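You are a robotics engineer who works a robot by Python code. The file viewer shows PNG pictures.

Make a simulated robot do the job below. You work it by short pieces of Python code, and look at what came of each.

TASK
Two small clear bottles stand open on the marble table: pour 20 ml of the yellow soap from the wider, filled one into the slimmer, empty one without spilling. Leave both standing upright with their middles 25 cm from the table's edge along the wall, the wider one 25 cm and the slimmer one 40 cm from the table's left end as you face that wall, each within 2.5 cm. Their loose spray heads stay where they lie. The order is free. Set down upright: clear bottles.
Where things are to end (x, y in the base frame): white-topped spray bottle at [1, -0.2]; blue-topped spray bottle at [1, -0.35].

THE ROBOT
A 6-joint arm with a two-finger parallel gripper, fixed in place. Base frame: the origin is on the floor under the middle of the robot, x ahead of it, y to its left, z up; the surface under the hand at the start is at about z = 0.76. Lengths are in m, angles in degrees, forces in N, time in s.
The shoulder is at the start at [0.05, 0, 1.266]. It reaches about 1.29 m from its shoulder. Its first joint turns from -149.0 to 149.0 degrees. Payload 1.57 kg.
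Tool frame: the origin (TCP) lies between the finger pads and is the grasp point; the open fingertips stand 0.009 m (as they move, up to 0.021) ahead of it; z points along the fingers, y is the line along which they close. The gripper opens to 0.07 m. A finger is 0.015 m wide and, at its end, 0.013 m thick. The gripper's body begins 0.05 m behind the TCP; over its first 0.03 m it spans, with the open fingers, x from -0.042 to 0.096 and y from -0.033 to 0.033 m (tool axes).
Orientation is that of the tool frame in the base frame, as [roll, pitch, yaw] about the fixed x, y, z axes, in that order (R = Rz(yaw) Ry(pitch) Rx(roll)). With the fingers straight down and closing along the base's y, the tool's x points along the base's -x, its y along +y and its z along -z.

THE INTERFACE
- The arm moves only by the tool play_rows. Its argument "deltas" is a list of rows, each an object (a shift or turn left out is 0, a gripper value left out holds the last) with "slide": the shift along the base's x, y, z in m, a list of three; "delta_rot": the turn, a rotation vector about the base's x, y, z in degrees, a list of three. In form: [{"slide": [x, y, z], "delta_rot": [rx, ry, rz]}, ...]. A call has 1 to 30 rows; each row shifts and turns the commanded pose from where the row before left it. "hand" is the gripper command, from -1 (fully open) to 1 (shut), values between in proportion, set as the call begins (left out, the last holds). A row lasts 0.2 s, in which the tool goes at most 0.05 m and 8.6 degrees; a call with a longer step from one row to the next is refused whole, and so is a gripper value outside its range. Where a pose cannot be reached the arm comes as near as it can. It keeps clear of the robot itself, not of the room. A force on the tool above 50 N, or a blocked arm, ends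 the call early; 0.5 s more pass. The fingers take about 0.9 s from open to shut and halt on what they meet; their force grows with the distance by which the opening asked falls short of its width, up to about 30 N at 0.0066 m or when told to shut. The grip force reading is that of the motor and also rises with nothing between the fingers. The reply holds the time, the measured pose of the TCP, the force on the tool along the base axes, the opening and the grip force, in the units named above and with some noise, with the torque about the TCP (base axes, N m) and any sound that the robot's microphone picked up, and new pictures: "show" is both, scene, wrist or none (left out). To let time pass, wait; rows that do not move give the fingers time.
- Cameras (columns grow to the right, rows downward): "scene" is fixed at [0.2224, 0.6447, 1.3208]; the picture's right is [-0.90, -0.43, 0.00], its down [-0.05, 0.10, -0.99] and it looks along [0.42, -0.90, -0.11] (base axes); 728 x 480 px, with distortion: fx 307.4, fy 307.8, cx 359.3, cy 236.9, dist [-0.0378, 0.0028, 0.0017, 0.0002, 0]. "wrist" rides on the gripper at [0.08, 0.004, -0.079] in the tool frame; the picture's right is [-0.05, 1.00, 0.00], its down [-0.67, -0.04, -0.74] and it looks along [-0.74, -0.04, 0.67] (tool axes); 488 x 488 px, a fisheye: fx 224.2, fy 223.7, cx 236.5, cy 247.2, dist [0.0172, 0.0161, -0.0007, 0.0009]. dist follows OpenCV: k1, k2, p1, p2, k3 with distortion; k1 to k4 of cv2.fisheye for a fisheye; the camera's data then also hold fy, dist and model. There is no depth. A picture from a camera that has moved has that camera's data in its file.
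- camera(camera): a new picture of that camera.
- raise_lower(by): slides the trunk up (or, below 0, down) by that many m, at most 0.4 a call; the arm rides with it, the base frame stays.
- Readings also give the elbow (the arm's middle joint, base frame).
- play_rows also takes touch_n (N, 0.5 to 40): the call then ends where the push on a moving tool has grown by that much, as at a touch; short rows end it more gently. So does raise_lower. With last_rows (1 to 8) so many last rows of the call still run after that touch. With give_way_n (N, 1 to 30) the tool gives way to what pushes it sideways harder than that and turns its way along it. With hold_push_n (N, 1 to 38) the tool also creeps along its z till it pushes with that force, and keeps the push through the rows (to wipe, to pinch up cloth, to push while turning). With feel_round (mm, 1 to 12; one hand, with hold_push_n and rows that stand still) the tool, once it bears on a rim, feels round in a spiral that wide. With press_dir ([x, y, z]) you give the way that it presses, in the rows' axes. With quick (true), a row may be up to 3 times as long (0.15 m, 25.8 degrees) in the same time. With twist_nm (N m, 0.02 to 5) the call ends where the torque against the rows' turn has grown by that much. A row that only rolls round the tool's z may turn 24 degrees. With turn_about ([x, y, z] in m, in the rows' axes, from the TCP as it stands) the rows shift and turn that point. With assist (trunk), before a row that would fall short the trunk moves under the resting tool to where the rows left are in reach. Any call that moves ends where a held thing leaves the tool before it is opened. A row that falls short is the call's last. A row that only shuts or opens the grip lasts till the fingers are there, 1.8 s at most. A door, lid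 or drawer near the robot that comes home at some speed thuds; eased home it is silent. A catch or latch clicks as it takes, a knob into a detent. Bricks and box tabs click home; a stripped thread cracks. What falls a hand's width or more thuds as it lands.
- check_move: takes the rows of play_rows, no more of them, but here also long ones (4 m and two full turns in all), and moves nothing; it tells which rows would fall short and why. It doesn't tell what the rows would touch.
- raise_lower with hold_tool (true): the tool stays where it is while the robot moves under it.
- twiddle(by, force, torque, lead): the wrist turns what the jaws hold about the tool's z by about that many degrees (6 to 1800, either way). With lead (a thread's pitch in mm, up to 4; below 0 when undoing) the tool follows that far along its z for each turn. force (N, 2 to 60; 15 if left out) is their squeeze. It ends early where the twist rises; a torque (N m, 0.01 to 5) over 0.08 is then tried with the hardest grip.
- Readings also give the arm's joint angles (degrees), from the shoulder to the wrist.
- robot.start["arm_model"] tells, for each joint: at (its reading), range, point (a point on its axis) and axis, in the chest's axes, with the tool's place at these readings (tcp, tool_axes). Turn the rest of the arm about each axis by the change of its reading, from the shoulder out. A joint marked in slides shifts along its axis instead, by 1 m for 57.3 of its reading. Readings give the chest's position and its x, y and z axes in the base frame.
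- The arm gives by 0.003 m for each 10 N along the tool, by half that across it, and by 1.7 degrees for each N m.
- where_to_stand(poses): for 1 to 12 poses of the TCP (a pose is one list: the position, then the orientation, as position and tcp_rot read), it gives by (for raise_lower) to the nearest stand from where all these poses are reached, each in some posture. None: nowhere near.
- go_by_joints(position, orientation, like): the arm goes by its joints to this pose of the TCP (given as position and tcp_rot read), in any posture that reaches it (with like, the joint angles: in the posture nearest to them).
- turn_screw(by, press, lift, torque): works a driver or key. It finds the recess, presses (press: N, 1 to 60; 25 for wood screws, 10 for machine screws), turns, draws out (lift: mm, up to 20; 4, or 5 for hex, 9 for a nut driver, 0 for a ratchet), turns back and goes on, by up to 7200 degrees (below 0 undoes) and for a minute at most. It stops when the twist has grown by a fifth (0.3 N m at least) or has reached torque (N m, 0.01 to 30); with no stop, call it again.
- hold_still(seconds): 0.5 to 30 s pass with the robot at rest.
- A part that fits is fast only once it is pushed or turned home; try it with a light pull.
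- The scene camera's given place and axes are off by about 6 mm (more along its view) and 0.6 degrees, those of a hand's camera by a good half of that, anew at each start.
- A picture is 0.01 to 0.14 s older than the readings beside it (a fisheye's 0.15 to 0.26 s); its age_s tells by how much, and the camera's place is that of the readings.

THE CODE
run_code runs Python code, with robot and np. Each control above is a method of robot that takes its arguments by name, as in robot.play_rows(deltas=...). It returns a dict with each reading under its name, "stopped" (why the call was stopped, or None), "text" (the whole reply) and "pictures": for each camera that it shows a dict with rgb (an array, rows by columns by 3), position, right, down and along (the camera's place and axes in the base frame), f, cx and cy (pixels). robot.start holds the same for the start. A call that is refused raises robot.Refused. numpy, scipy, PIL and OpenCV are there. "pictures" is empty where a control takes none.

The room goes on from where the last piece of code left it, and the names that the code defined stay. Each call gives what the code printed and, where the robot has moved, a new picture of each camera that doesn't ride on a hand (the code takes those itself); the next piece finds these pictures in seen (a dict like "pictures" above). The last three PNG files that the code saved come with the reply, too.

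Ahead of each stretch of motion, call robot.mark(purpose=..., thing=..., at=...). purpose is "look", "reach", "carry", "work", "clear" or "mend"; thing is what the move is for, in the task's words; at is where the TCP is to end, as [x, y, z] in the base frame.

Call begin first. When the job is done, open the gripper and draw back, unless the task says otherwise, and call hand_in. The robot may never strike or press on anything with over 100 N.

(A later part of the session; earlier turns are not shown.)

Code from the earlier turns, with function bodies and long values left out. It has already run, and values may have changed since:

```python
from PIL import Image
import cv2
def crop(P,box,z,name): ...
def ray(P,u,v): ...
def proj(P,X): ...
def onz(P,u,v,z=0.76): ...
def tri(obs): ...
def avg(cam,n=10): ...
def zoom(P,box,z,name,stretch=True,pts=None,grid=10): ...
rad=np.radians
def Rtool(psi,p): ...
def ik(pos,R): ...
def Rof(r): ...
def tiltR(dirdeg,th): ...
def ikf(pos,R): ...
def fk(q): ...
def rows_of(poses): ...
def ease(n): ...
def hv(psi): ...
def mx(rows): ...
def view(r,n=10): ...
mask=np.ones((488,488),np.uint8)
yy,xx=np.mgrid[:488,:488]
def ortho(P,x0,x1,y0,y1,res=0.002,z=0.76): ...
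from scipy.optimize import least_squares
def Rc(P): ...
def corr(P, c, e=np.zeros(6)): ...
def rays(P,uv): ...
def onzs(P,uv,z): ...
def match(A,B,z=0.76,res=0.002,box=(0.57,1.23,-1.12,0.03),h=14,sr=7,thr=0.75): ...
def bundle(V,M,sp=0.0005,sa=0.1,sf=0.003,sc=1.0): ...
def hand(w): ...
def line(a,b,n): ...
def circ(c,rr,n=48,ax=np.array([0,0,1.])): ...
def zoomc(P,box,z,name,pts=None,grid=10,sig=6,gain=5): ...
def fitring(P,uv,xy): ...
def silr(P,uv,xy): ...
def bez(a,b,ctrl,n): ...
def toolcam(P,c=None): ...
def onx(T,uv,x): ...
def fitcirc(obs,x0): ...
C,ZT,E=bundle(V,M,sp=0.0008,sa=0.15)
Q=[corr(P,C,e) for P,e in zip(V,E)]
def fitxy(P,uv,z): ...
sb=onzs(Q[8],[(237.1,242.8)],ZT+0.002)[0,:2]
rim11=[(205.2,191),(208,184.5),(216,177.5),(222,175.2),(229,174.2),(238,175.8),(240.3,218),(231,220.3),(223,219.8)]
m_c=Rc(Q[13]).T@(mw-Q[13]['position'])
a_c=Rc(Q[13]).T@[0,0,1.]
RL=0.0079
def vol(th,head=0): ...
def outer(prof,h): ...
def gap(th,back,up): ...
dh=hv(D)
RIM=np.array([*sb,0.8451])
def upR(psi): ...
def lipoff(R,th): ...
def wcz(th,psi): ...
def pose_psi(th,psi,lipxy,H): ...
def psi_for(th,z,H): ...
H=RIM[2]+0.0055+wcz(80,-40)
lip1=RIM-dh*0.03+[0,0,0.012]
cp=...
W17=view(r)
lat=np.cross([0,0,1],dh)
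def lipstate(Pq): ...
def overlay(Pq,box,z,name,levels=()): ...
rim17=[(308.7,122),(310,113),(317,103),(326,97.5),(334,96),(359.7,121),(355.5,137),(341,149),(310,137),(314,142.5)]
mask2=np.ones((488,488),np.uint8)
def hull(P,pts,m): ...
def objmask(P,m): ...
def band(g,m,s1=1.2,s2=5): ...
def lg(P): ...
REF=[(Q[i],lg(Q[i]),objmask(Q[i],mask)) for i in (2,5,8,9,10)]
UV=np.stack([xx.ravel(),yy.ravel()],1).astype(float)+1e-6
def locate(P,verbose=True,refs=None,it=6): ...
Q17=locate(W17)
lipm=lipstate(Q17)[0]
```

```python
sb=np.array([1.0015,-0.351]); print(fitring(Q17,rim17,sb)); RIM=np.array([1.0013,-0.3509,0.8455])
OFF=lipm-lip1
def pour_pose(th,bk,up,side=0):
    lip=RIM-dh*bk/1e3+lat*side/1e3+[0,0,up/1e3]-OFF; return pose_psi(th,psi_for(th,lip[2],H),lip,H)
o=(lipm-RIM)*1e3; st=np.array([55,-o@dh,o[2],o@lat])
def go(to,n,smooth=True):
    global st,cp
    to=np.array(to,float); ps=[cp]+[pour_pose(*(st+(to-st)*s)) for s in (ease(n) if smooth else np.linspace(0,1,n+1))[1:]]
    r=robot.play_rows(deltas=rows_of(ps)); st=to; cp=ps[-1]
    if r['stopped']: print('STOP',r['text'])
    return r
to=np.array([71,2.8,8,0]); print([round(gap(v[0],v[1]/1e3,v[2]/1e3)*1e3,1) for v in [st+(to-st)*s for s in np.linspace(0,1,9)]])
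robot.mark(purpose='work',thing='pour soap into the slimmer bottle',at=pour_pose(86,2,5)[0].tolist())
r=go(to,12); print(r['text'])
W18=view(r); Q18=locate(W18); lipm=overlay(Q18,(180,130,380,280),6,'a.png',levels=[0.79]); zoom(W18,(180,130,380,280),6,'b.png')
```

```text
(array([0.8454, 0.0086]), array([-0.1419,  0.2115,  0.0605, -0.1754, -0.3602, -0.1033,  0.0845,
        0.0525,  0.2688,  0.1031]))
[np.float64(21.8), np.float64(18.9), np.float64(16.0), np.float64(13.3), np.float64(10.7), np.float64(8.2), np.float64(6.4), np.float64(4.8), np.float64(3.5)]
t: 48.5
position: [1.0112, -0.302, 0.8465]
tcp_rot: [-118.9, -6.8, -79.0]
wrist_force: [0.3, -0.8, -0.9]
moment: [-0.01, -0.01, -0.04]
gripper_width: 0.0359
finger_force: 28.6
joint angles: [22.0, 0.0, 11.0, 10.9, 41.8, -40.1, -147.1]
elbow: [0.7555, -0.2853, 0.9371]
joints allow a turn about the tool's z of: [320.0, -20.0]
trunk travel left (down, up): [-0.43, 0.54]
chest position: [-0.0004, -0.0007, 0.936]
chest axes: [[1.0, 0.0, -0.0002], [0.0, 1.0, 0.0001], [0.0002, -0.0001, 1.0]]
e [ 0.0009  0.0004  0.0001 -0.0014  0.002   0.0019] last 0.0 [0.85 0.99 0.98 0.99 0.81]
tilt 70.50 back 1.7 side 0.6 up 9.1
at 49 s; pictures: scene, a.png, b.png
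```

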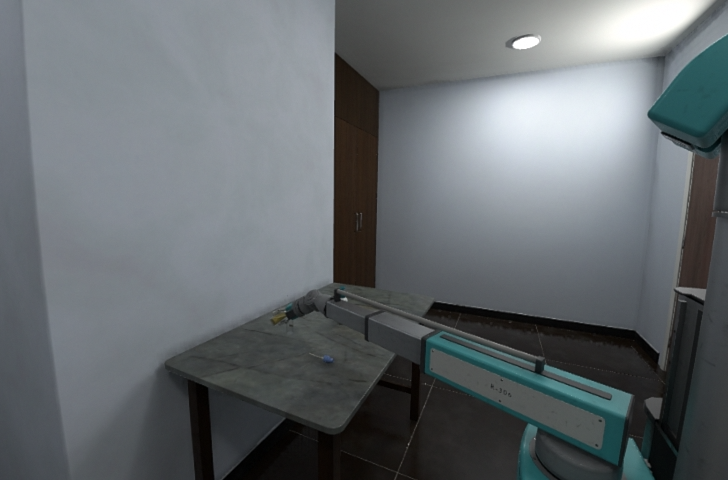

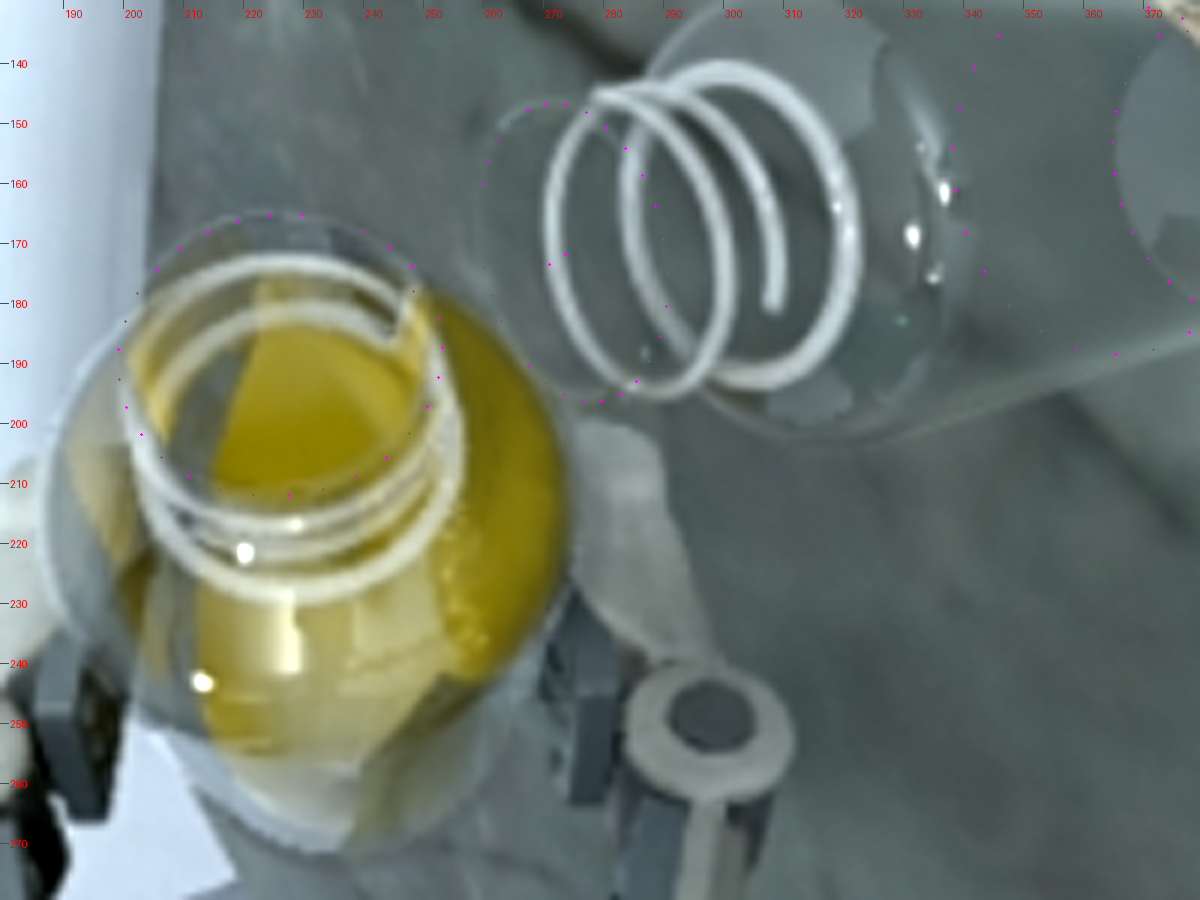

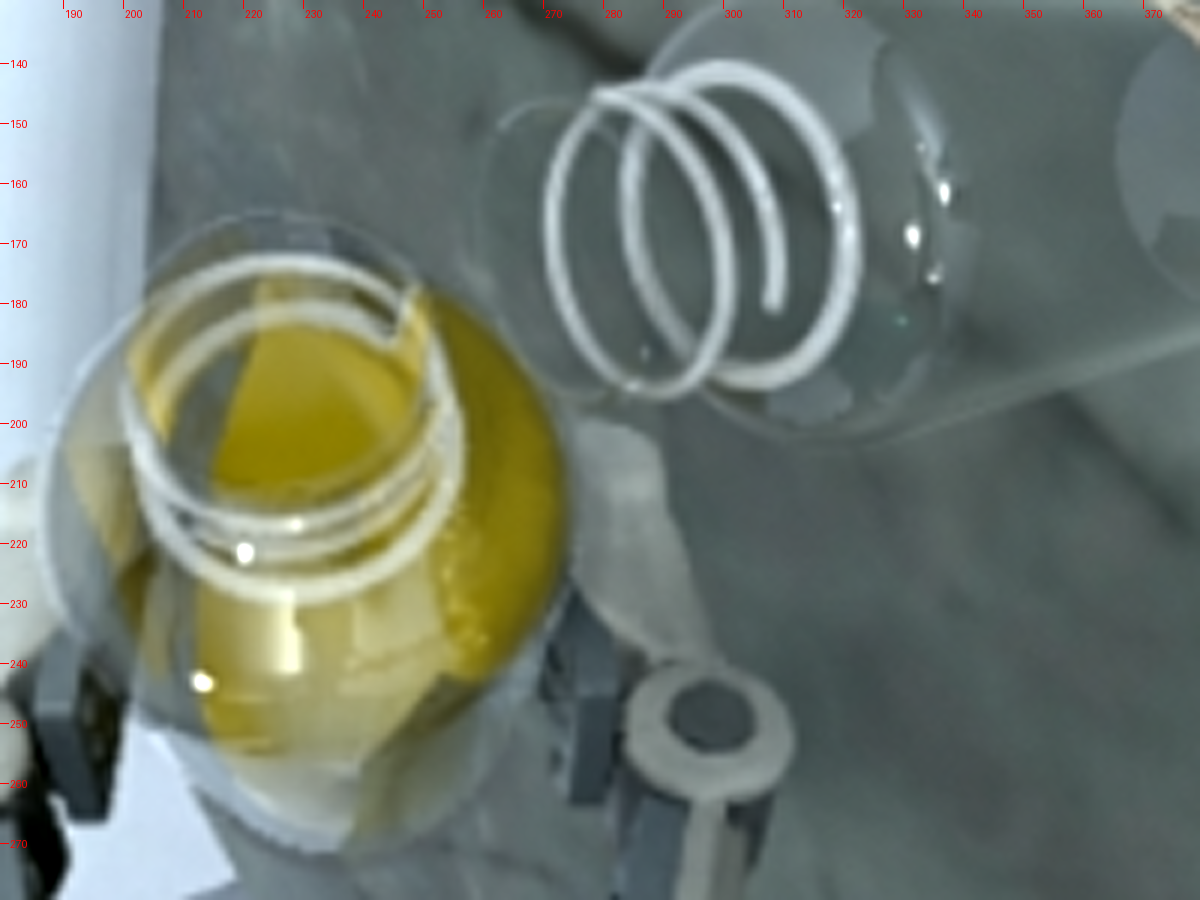

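```python
def resync(lipm):
    global OFF,st
    cmd=RIM-dh*st[1]/1e3+lat*st[3]/1e3+[0,0,st[2]/1e3]-OFF; OFF=lipm-cmd; o=(lipm-RIM)*1e3; st=np.array([st[0],-o@dh,o[2],o@lat])
resync(lipm)
r=go([78.5,1.8,5.8,0],12); print(r['t'],r['position'],r['wrist_force'])
W19=view(r,1)
Q19=locate(W19,it=4); lipm=overlay(Q19,(190,110,420,240),5,'a.png'); 
W20=view(r,1); zoom(W20,(190,110,420,240),5,'b.png')
```

```text
55.1 [1.0119, -0.3017, 0.8501] [0.1, -0.7, -0.5]
Traceback (most recent call last):
  File "code34", line 8, in <module>
    Q19=locate(W19,it=4); lipm=overlay(Q19,(190,110,420,240),5,'a.png');
  File "code32", line 34, in locate
    de=np.linalg.solve(A,bb); e=e+de
numpy.linalg.LinAlgError: Singular matrix
at 55 s; pictures: scene
```

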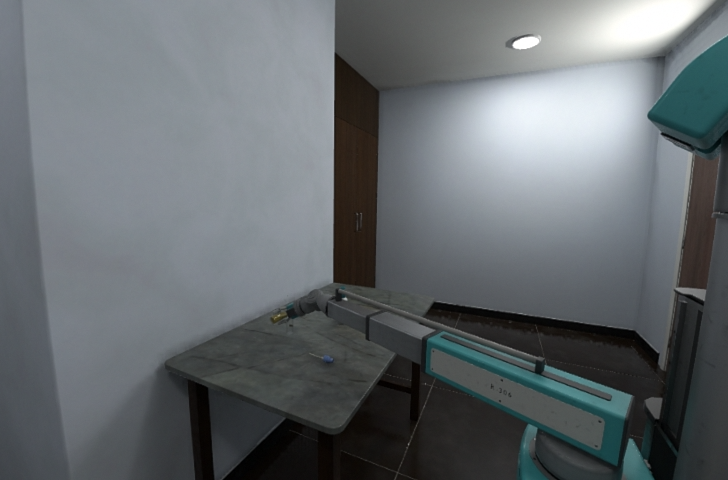

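```python
W20=view(r,6); zoom(W19,(190,110,420,240),5,'a.png'); zoom(W20,(190,110,420,240),5,'b.png')
def objmask(P,m):
    m=m.copy()
    for c,rr,h in (([*sb],0.022,0.09),([0.86,-0.558],0.05,0.18),([0.815,-0.092],0.026,0.09),([0.77,-0.222],0.06,0.025),([0.70,-0.508],0.06,0.025)):
        d=np.array([*c,ZT+h/2])-P['position']
        if d@P['along']/np.linalg.norm(d)<0.1: continue
        hull(P,np.vstack([circ([*c,ZT+k*h/3],rr,16) for k in range(4)]),m)
    return m
Q20=locate(W20,it=5); lipm=lipstate(Q20)[0]
```

```text
e [ 0.0017 -0.0005  0.0017 -0.0001  0.0008  0.0013] last 0.0 [0.84 0.98 0.94 0.98 0.88]
tilt 78.30 back 1.5 side 0.0 up 5.3
at 59 s; pictures: a.png, b.png
```

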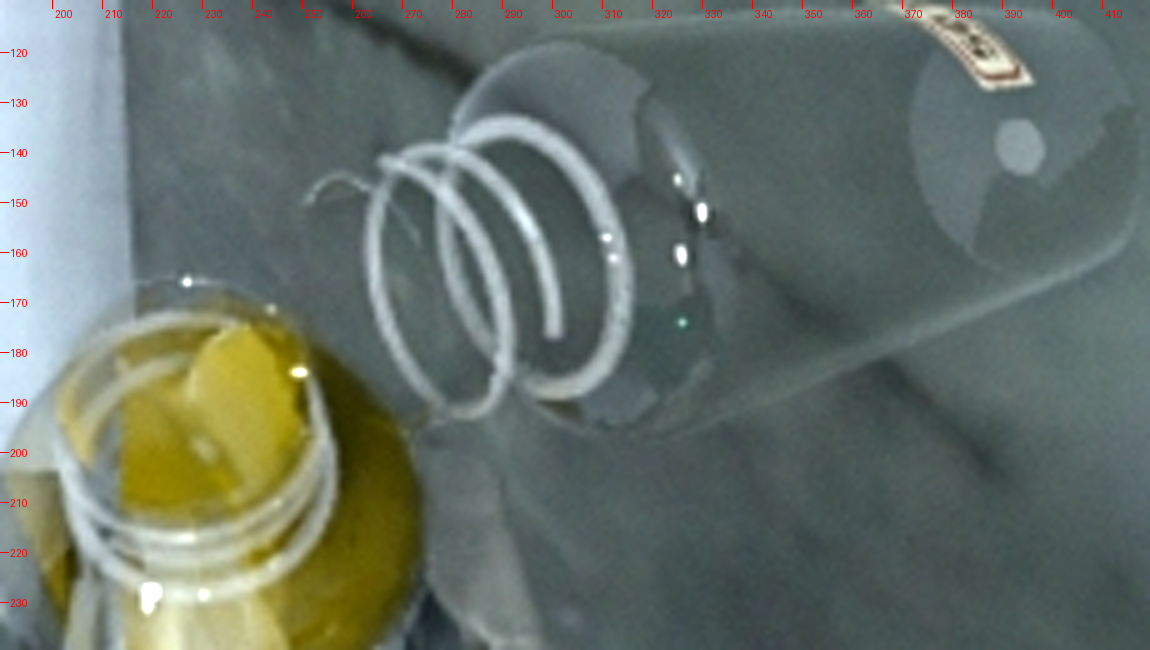

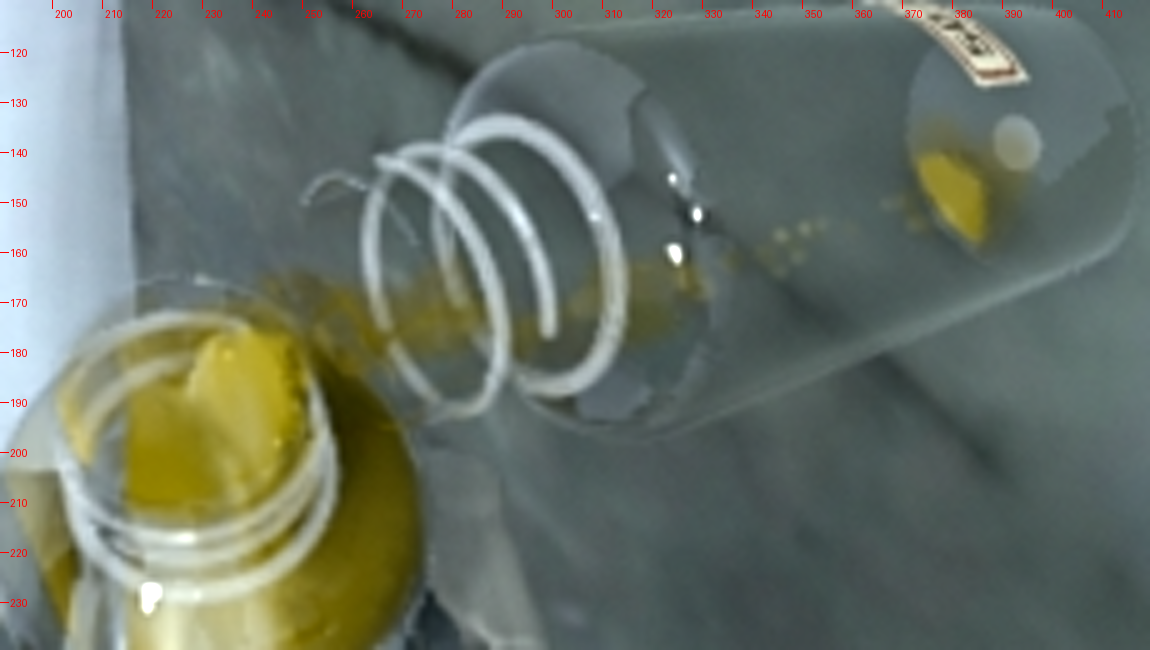

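```python
def snap():
    s=robot.camera(camera='wrist'); P=dict(s['pictures']['wrist']); P['rgbf']=P['rgb'].astype(float); P['txt']=s['text']; return P
fr=[snap() for i in range(6)]
print(fr[0]['txt'])
def sheet(fr,name,box=(190,95,430,225),z=3,cols=2):
    ims=[cv2.resize((P['rgbf'][box[1]:box[3],box[0]:box[2]]*1.25).clip(0,255).astype(np.uint8),None,fx=z,fy=z,interpolation=cv2.INTER_CUBIC) for P in fr]
    Image.fromarray(np.vstack([np.hstack(ims[i:i+cols]) for i in range(0,len(ims),cols)])).save(name)
sheet(fr,'a.png'); zoom(fr[-1],(0,0,488,488),2,'b.png',grid=50)
```

```text
taken
at 63 s; pictures: a.png, b.png
```

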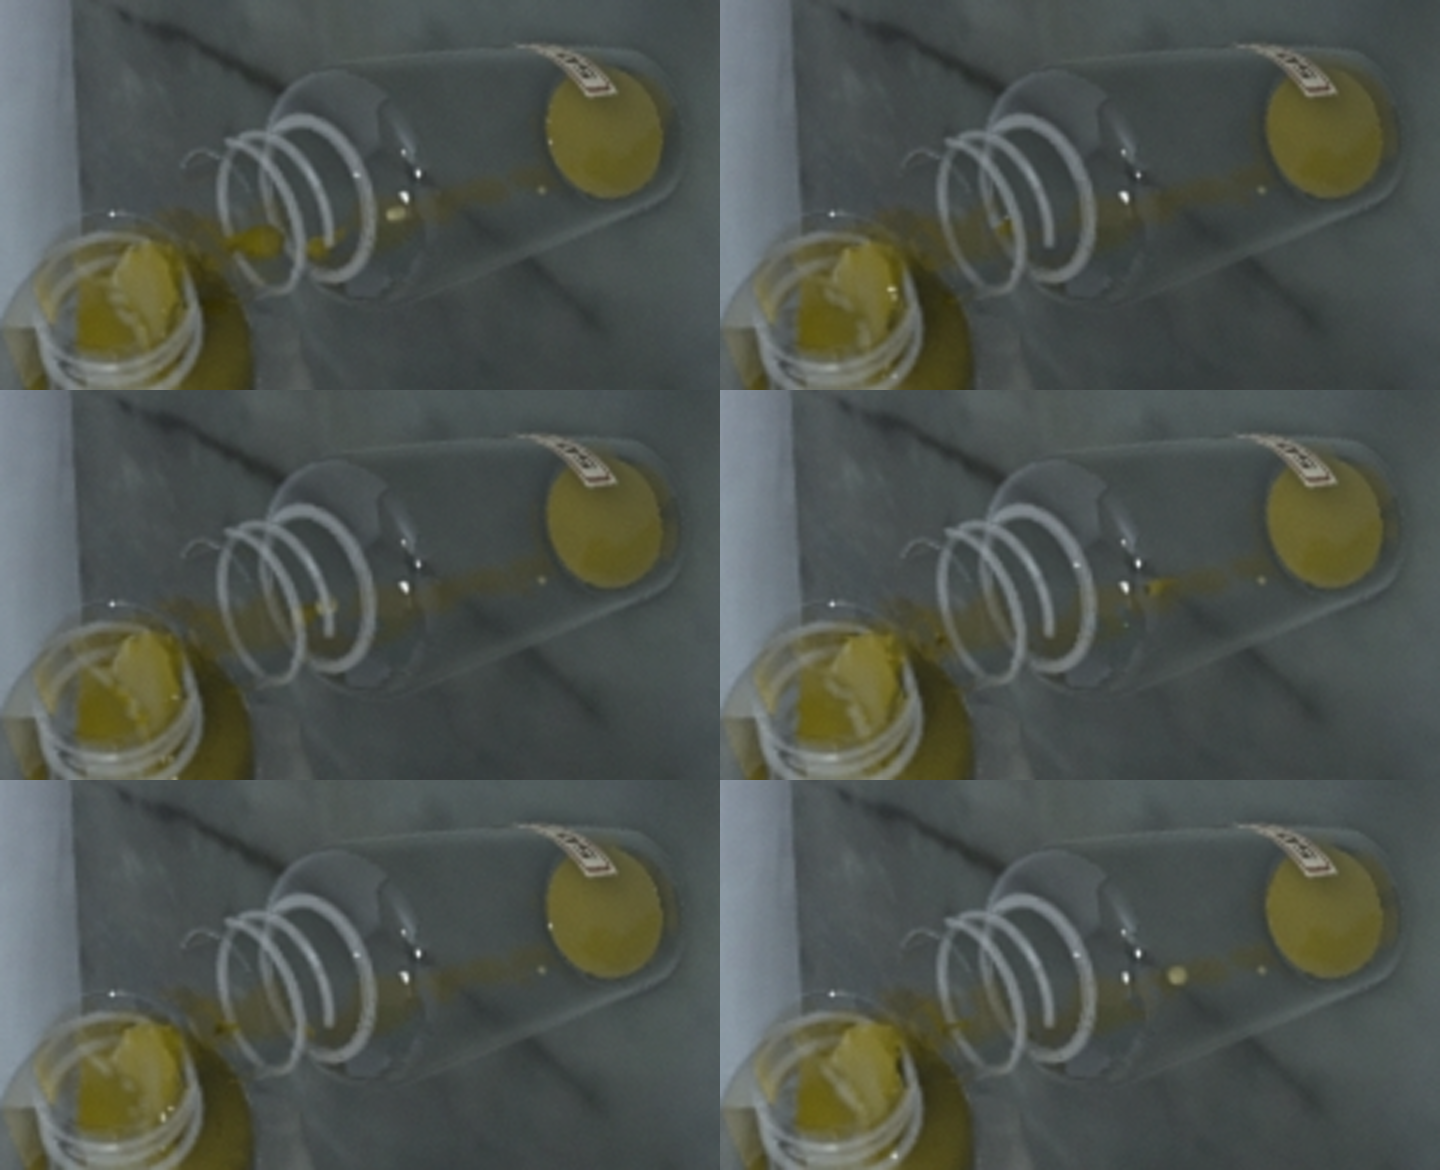

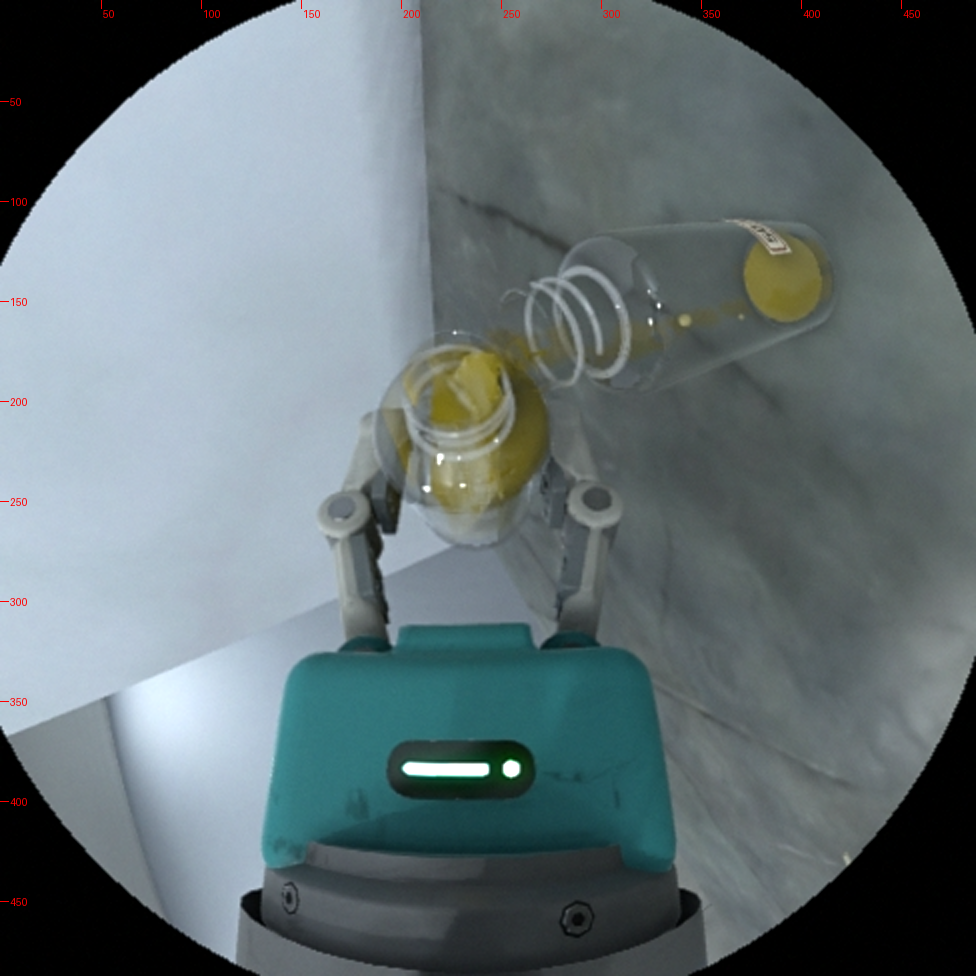

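```python
A=dict(fr[-1]); A['rgbf']=np.mean([p['rgbf'] for p in fr],0)
def inplane(Pq,uv):
    d=rays(Pq,uv); X=Pq['position']+d*(((RIM-Pq['position'])@lat)/(d@lat))[:,None]; o=(X-RIM)*1e3; return np.stack([-o@dh,o[:,2]],1).round(1)
print(inplane(Q20,[(256,175),(275,175),(296,173),(322,166),(342,159),(360,154)]))
o=(onzs(Q20,[(380,148),(370.5,157.5)],0.762)-RIM)*1e3; print(-o@dh,o@lat)
Y=dict(A); y=(A['rgbf'][...,0]+A['rgbf'][...,1])/2-A['rgbf'][...,2]; Y['rgbf']=np.repeat(((y+10)*5)[...,None],3,2)
pts=np.vstack([circ(RIM,0.0085,30)]+[[RIM-dh*bk/1e3-[0,0,z] for z in np.arange(0,0.085,0.004)] for bk in (0,7.5)])
zoom(Y,(220,110,420,220),6,'a.png',False,pts=proj(Q20,pts))
```

```text
[[  1.5   2.3]
 [  5.6  -6.7]
 [  9.1 -18.1]
 [  9.8 -33.2]
 [  8.5 -45.8]
 [  8.3 -59.9]]
[10.2677 19.7012] [1.5884 1.8842]
at 63 s; pictures: a.png
```

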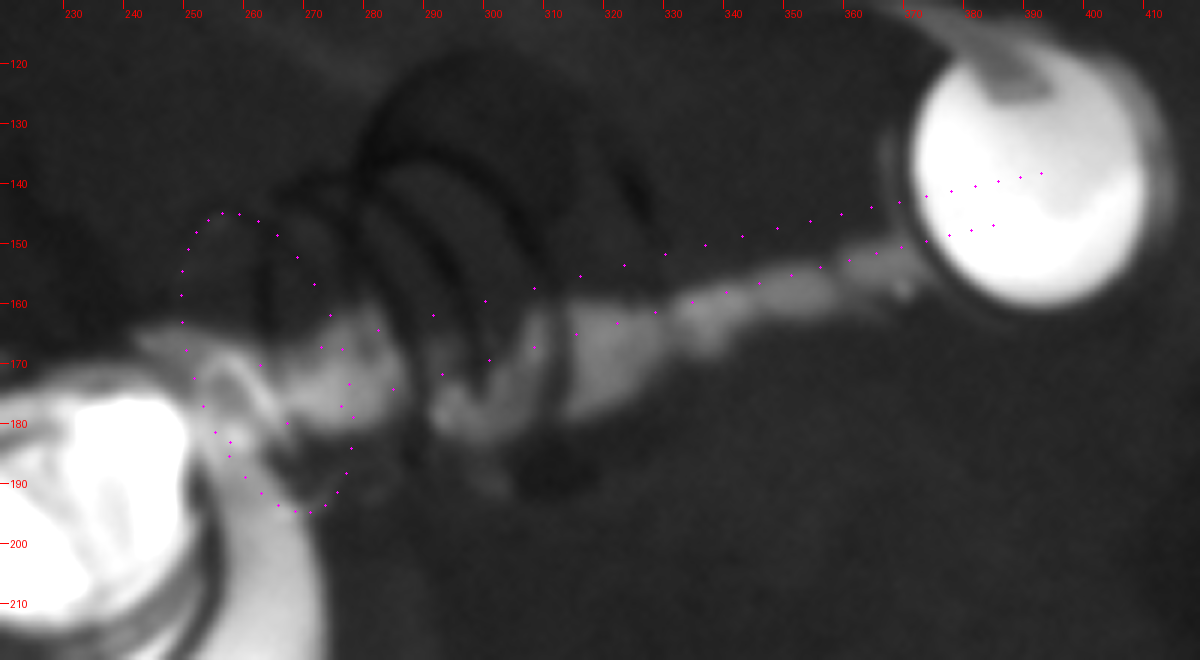

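```python
resync(lipm); to=np.array([82.5,-0.7,5.4,0]); print(st,[round(gap(v[0],v[1]/1e3,v[2]/1e3)*1e3,1) for v in [st+(to-st)*s for s in np.linspace(0,1,5)]])
r=go(to,8); print(r['t'],r['position'],r['wrist_force'])
fr=[snap() for i in range(4)]; sheet(fr,'a.png')
Q21=locate(fr[-1],it=4); lipm=lipstate(Q21)[0]
def yel(A): return (A['rgbf'][...,0]+A['rgbf'][...,1])/2-A['rgbf'][...,2]
def yshow(A,Pq,name,box=(220,90,430,220),extra=None):
    Y=dict(A); Y['rgbf']=np.repeat(((yel(A)+10)*3)[...,None],3,2)
    pts=np.vstack([circ(RIM,0.0085,30)]+[[RIM-dh*bk/1e3-[0,0,z] for z in np.arange(0,0.085,0.004)] for bk in (0,7.5)]+(extra or []))
    zoom(Y,box,6,name,False,pts=proj(Pq,pts))
yshow(fr[-1],Q21,'b.png')
```

```text
[78.5     1.5085  5.2519  0.0301] [np.float64(1.5), np.float64(1.6), np.float64(1.7), np.float64(1.8), np.float64(1.9)]
67.9 [1.0114, -0.3022, 0.8526] [-0.5, -0.2, -0.6]
e [ 0.0017  0.0001  0.0009 -0.0033  0.0008  0.0023] last 3e-05 [0.84 0.97 0.94 0.98 0.9 ]
tilt 82.57 back -0.5 side 0.2 up 5.0
at 68 s; pictures: scene, a.png, b.png
```

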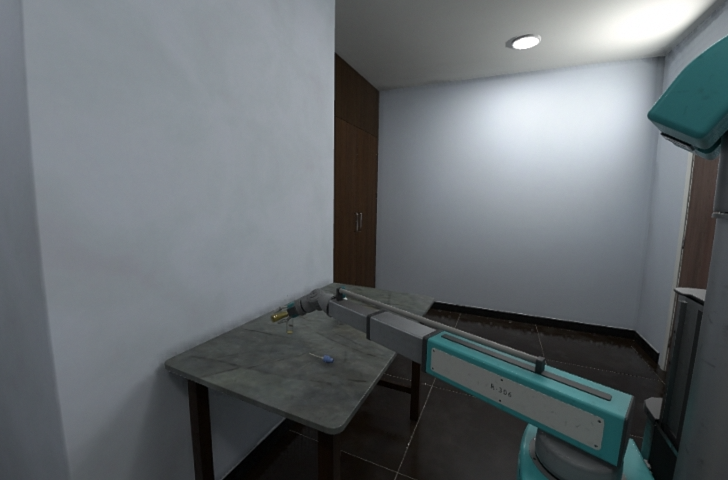

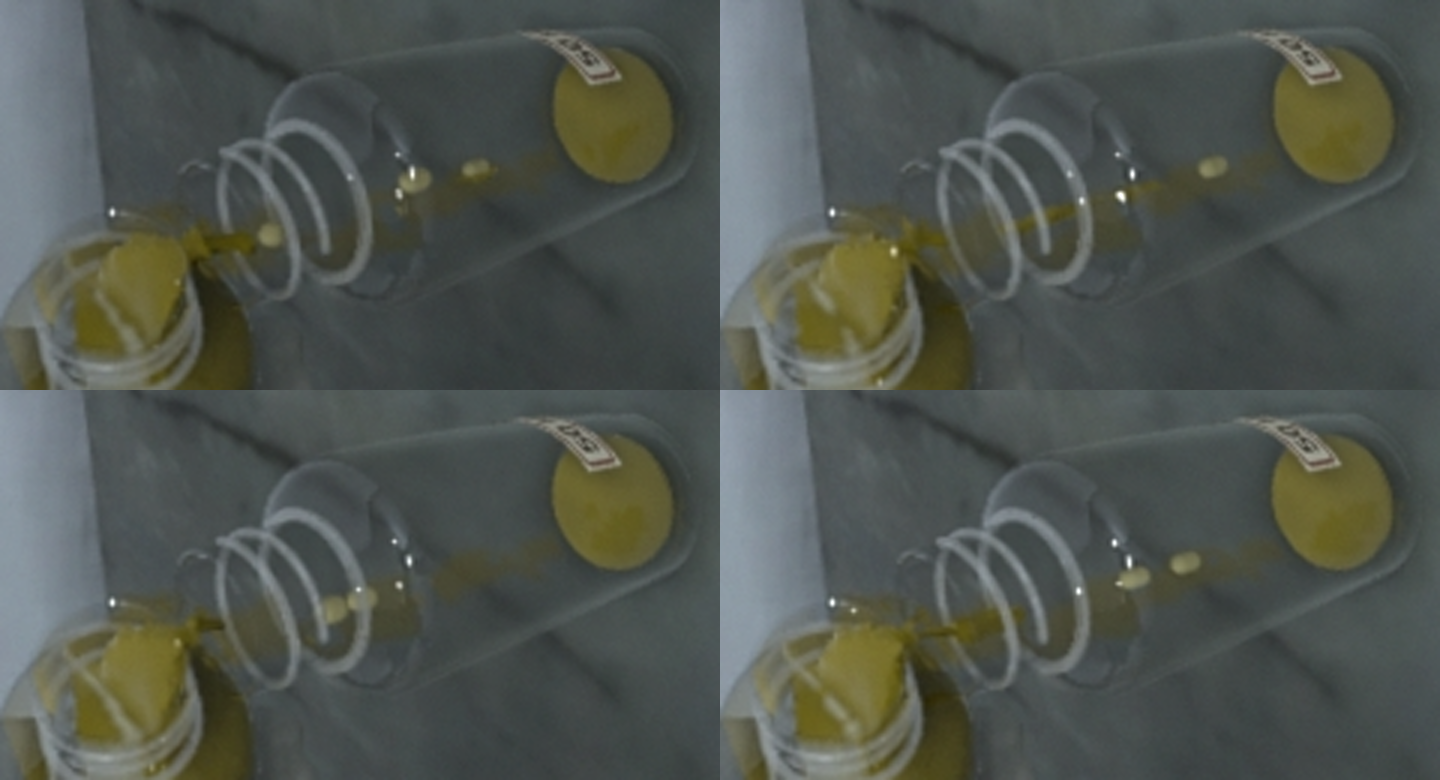

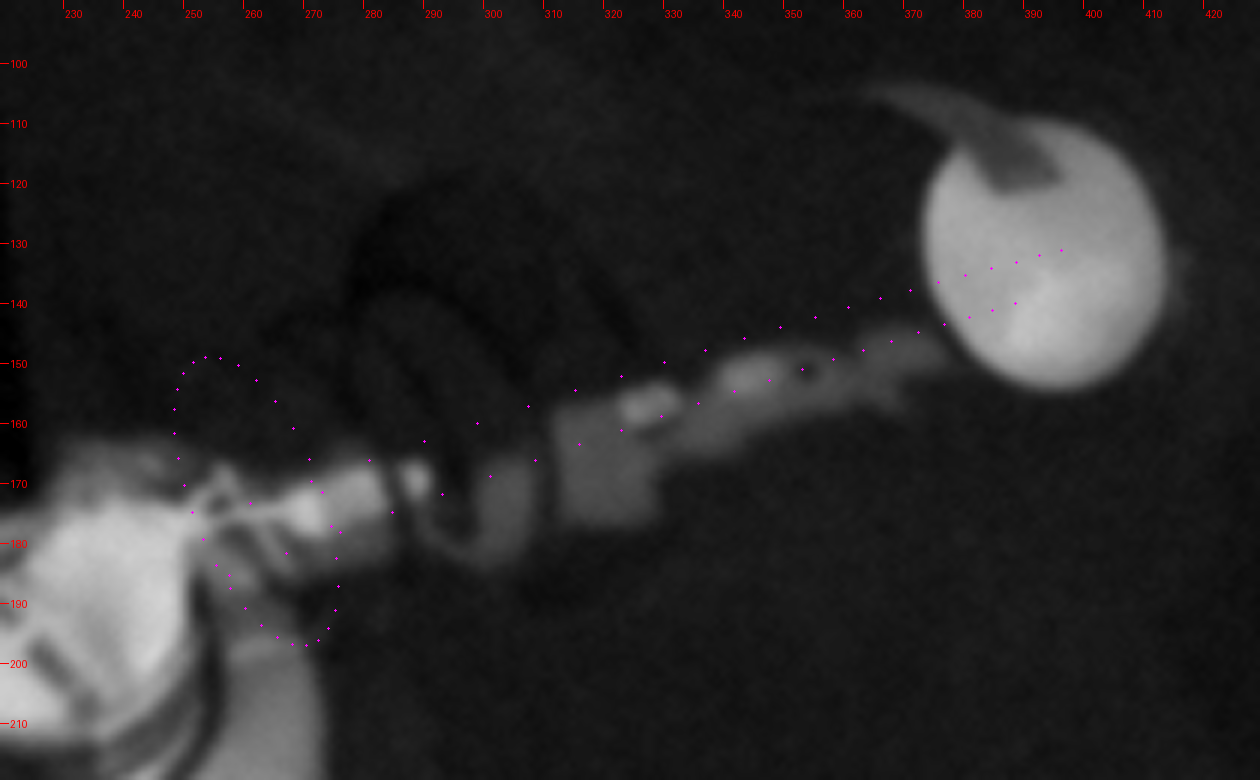

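```python
from scipy.ndimage import map_coordinates
def edgepts(P,Pq):
    y=cv2.GaussianBlur(yel(P).astype(np.float32),(0,0),0.7)
    zs=np.arange(0.76,0.81,0.001); best=None
    sc=[]
    for z in zs:
        uv=proj(Pq,np.vstack([circ([*sb,z],rr,24) for rr in (0.006,0.012)])); sc.append(map_coordinates(y,uv.T[::-1],order=1).mean())
    z0=zs[int(np.argmax(sc))]; c=proj(Pq,[[*sb,z0]])[0]; out=[]
    for a in np.arange(0,360,6):
        d=np.array([np.cos(rad(a)),np.sin(rad(a))]); t=np.arange(12,42,0.25); v=map_coordinates(y,(c+t[:,None]*d).T[::-1],order=1)
        g=v[:-6]-v[6:]; k=g.argmax()
        if g[k]>8: out.append([*(c+t[k+3]*d),a])
    return np.array(out),z0
def level(P,Pq,rr=None):
    e,z0=edgepts(P,Pq)
    s=least_squares(lambda x:(np.linalg.norm(onzs(Pq,e[:,:2],x[0])[:,:2]-sb,axis=1)-(rr or x[1]))*1e3,[z0,0.0145],loss='cauchy',f_scale=0.25,x_scale=0.001)
    return s.x,np.median(abs(s.fun)),e
r=robot.hold_still(seconds=3); P=snap(); x,md,e=level(P,Q21); print(r['t'],x,md,len(e))
Q22=locate(P,it=4); lipm=lipstate(Q22)[0]; x,md,e=level(P,Q22); print(x,md)
zoom(P,(220,90,430,220),6,'a.png',pts=e[:,:2]); yshow(P,Q22,'b.png',extra=[circ([*sb,x[0]],x[1],40)])
```

```text
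74.6 [0.769  0.0139] 0.28609099583981956 48
e [ 0.0018  0.0001  0.001  -0.0031  0.0013  0.0028] last 3e-05 [0.84 0.97 0.94 0.98 0.9 ]
tilt 82.57 back -0.4 side 0.3 up 5.1
[0.7692 0.0139] 0.28041365073986324
at 75 s; pictures: scene, a.png, b.png
```

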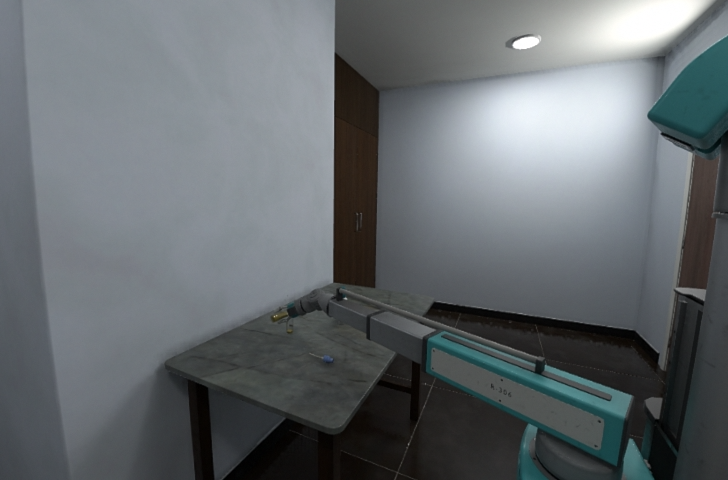

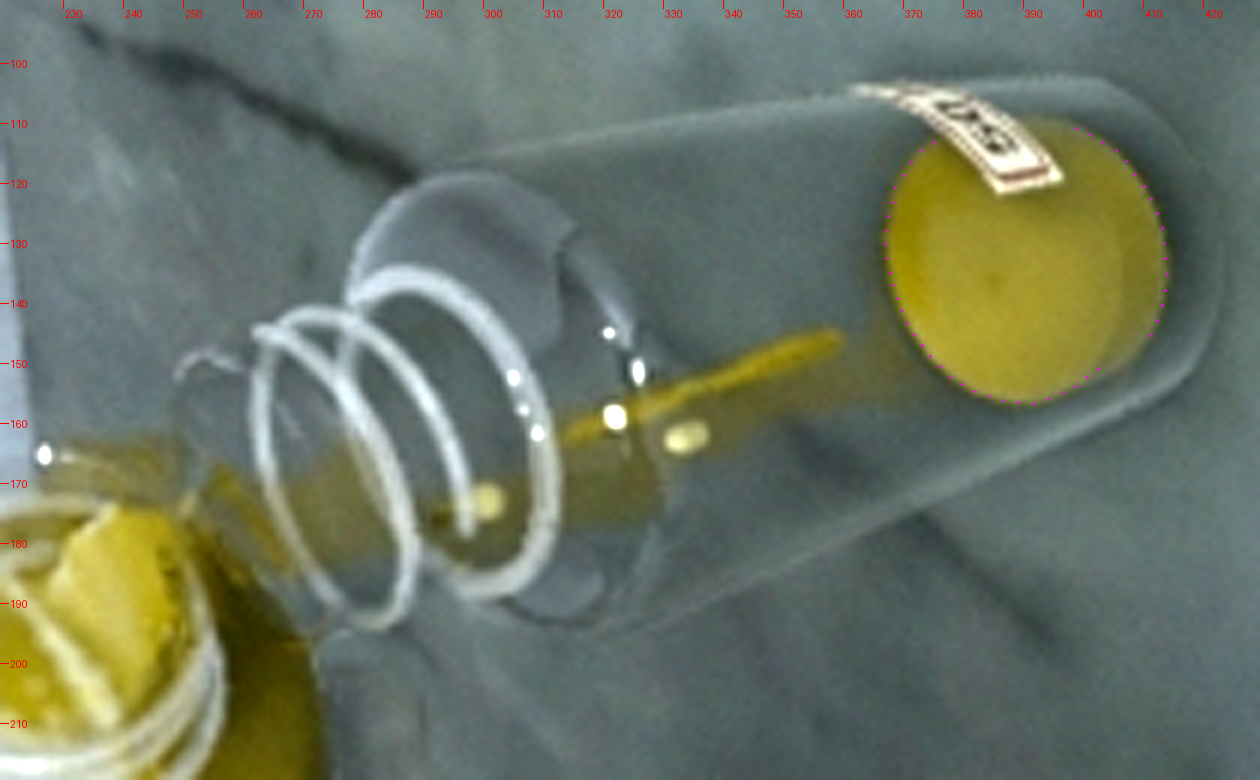

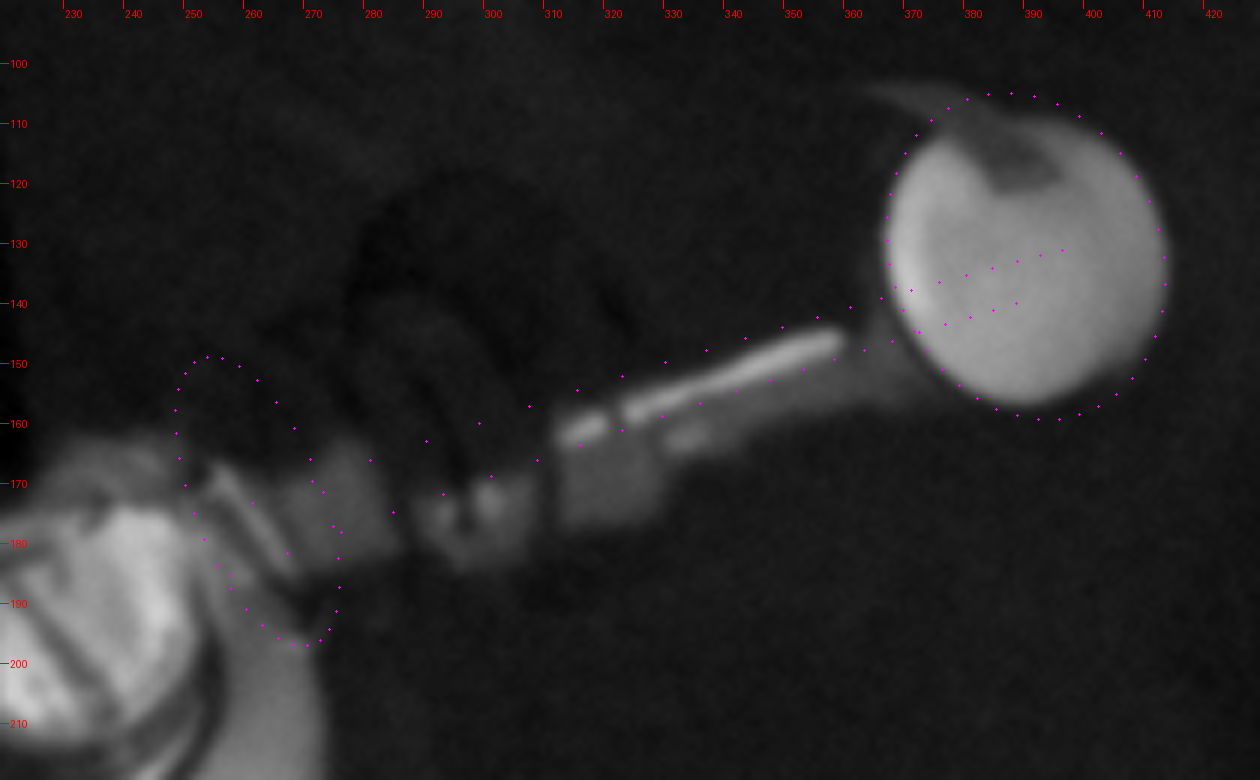

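```python
P23=view(r,6); Q23=locate(P23,it=4); lipstate(Q23)
e68,_=edgepts(fr[-1],Q21); print('t68',level(fr[-1],Q21)[:2])
def level2(P,Pq,rr=None):
    e,z0=edgepts(P,Pq); out=[]
    for lo,hi in ((75,235),):
        k=(e[:,2]>=lo)&(e[:,2]<=hi)
        s=least_squares(lambda x:(np.linalg.norm(onzs(Pq,e[k,:2],x[0])[:,:2]-sb,axis=1)-(rr or x[1]))*1e3,[z0,0.013],loss='cauchy',f_scale=0.25,x_scale=0.001); out.append(s.x)
    sr=silr(Pq,e[:,:2],sb)
    return out,sr.min(),sr.max()
print(level2(P,Q22),level2(P23,Q23))
zoom(P23,(345,92,430,172),12,'a.png'); zoom(P23,(175,150,290,285),8,'b.png')
S23=avg('scene',8); zoom(S23,(262,300,310,345),20,'c.png',grid=5)
```

```text
e [ 0.0018  0.0001  0.001  -0.003   0.0012  0.0027] last 2e-05 [0.85 0.98 0.95 0.98 0.91]
tilt 82.58 back -0.4 side 0.3 up 5.1
t68 (array([0.7655, 0.0121]), np.float64(0.18155592522059621))
([array([0.7723, 0.0118])], np.float64(-0.01171524611554961), np.float64(0.010701511248000426)) ([array([0.7743, 0.0117])], np.float64(-0.011718986263441918), np.float64(0.011091095607962415))
at 80 s; pictures: a.png, b.png, c.png
```

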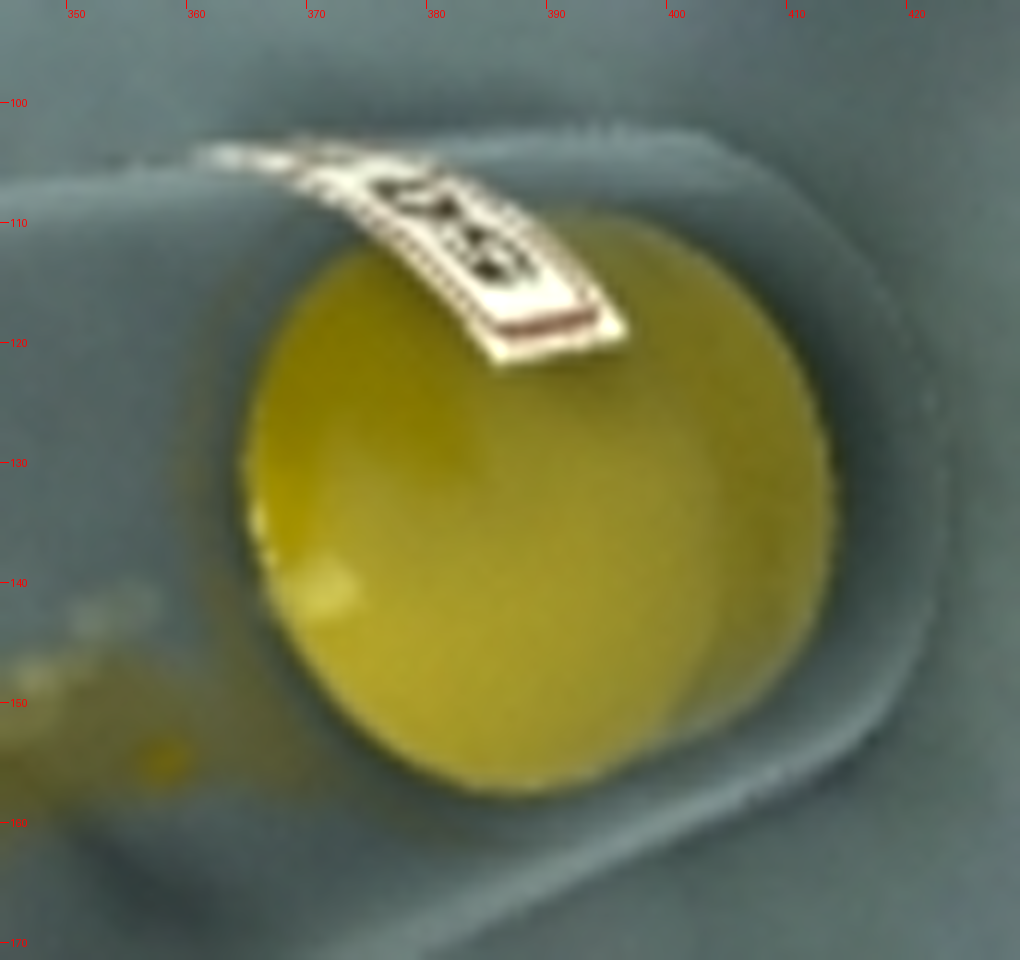

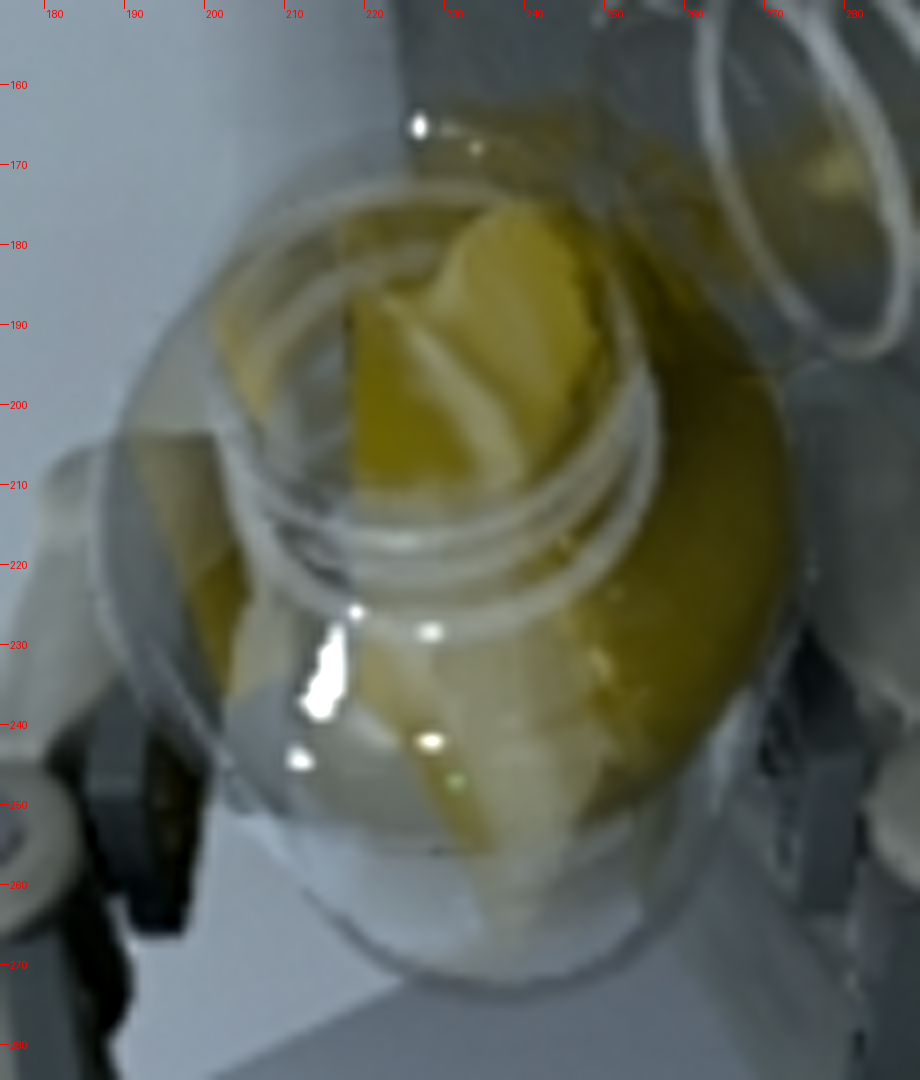

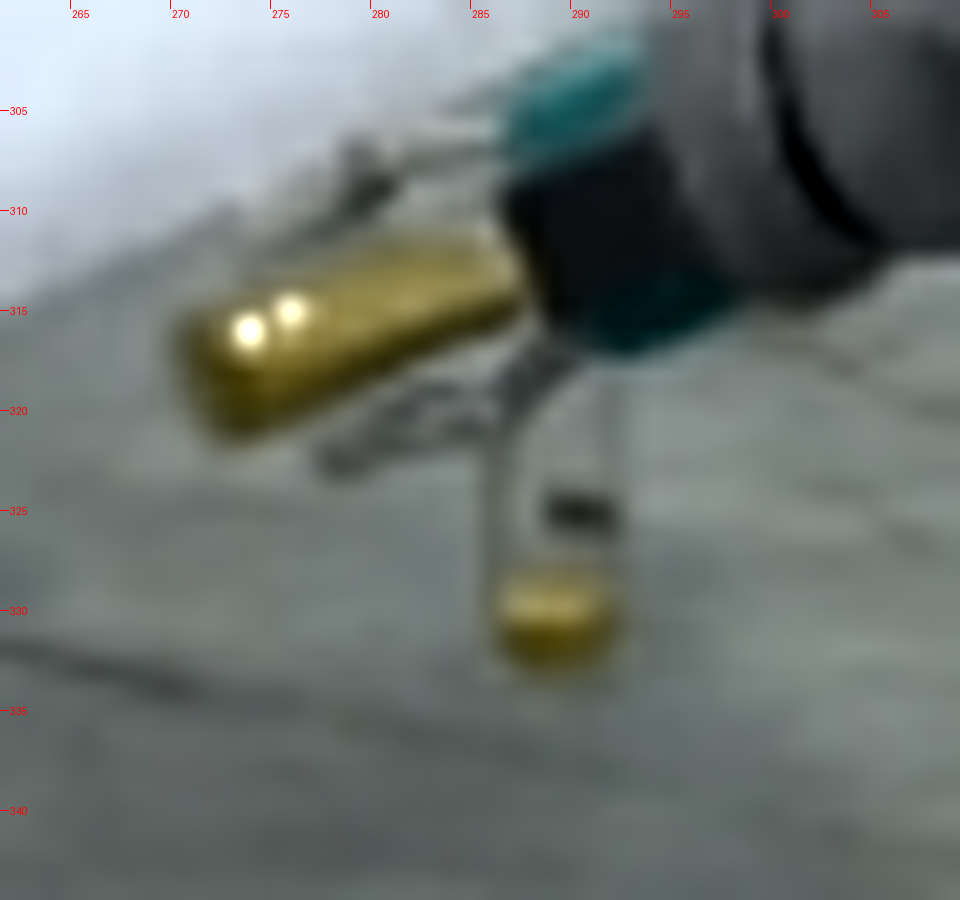

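```python
LOG=[(74.6,82.58,0.7723)]
def watch(Pq,n,dt=1.0,stop=None):
    global P,r
    for i in range(n):
        r=robot.hold_still(seconds=dt); P=snap(); x=level2(P,Pq)[0][0]; xf=level2(P,Pq,0.0117)[0][0]
        LOG.append((r['t'],st[0],xf[0])); print(r['t'],x,round(xf[0],5),r.get('mean force'))
        if stop and x[0]>stop: break
watch(Q23,3)
resync(lipstate(Q23)[0]); r=go([85.5,-0.8,5.0,0],8)
P=snap(); Q24=locate(P,it=3); lipm=lipstate(Q24)[0]; print(r['t'],level2(P,Q24))
watch(Q24,6,1.5,stop=0.789)
zoom(P,(220,85,435,220),6,'a.png')
```

```text
84.7 [0.7767 0.0116] 0.77657 [-0.11, -0.17, -0.54]
85.9 [0.7767 0.0117] 0.77668 [0.02, -0.19, -0.55]
87.0 [0.7771 0.0116] 0.77702 [-0.17, -0.17, -0.54]
tilt 82.58 back -0.4 side 0.3 up 5.1
e [-0.0003 -0.0008  0.0005 -0.0023  0.0003  0.0025] last 0.00027 [0.85 0.96 0.94 0.97 0.91]
tilt 85.15 back -0.8 side -0.1 up 5.3
88.9 ([array([0.7776, 0.0116])], np.float64(-0.011817608546481527), np.float64(0.011369888340507131))
91.0 [0.7785 0.0118] 0.77859 [-0.06, 0.04, -0.32]
92.7 [0.7794 0.0118] 0.77953 [-0.12, 0.18, -0.49]
94.4 [0.7798 0.0119] 0.78011 [-0.04, -0.11, -0.51]
96.0 [0.781  0.0118] 0.78112 [0.13, -0.14, -0.37]
97.7 [0.7812 0.0118] 0.78127 [-0.04, 0.05, -0.31]
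99.3 [0.7822 0.0117] 0.78222 [-0.07, -0.02, -0.39]
at 99 s; pictures: scene, a.png
```

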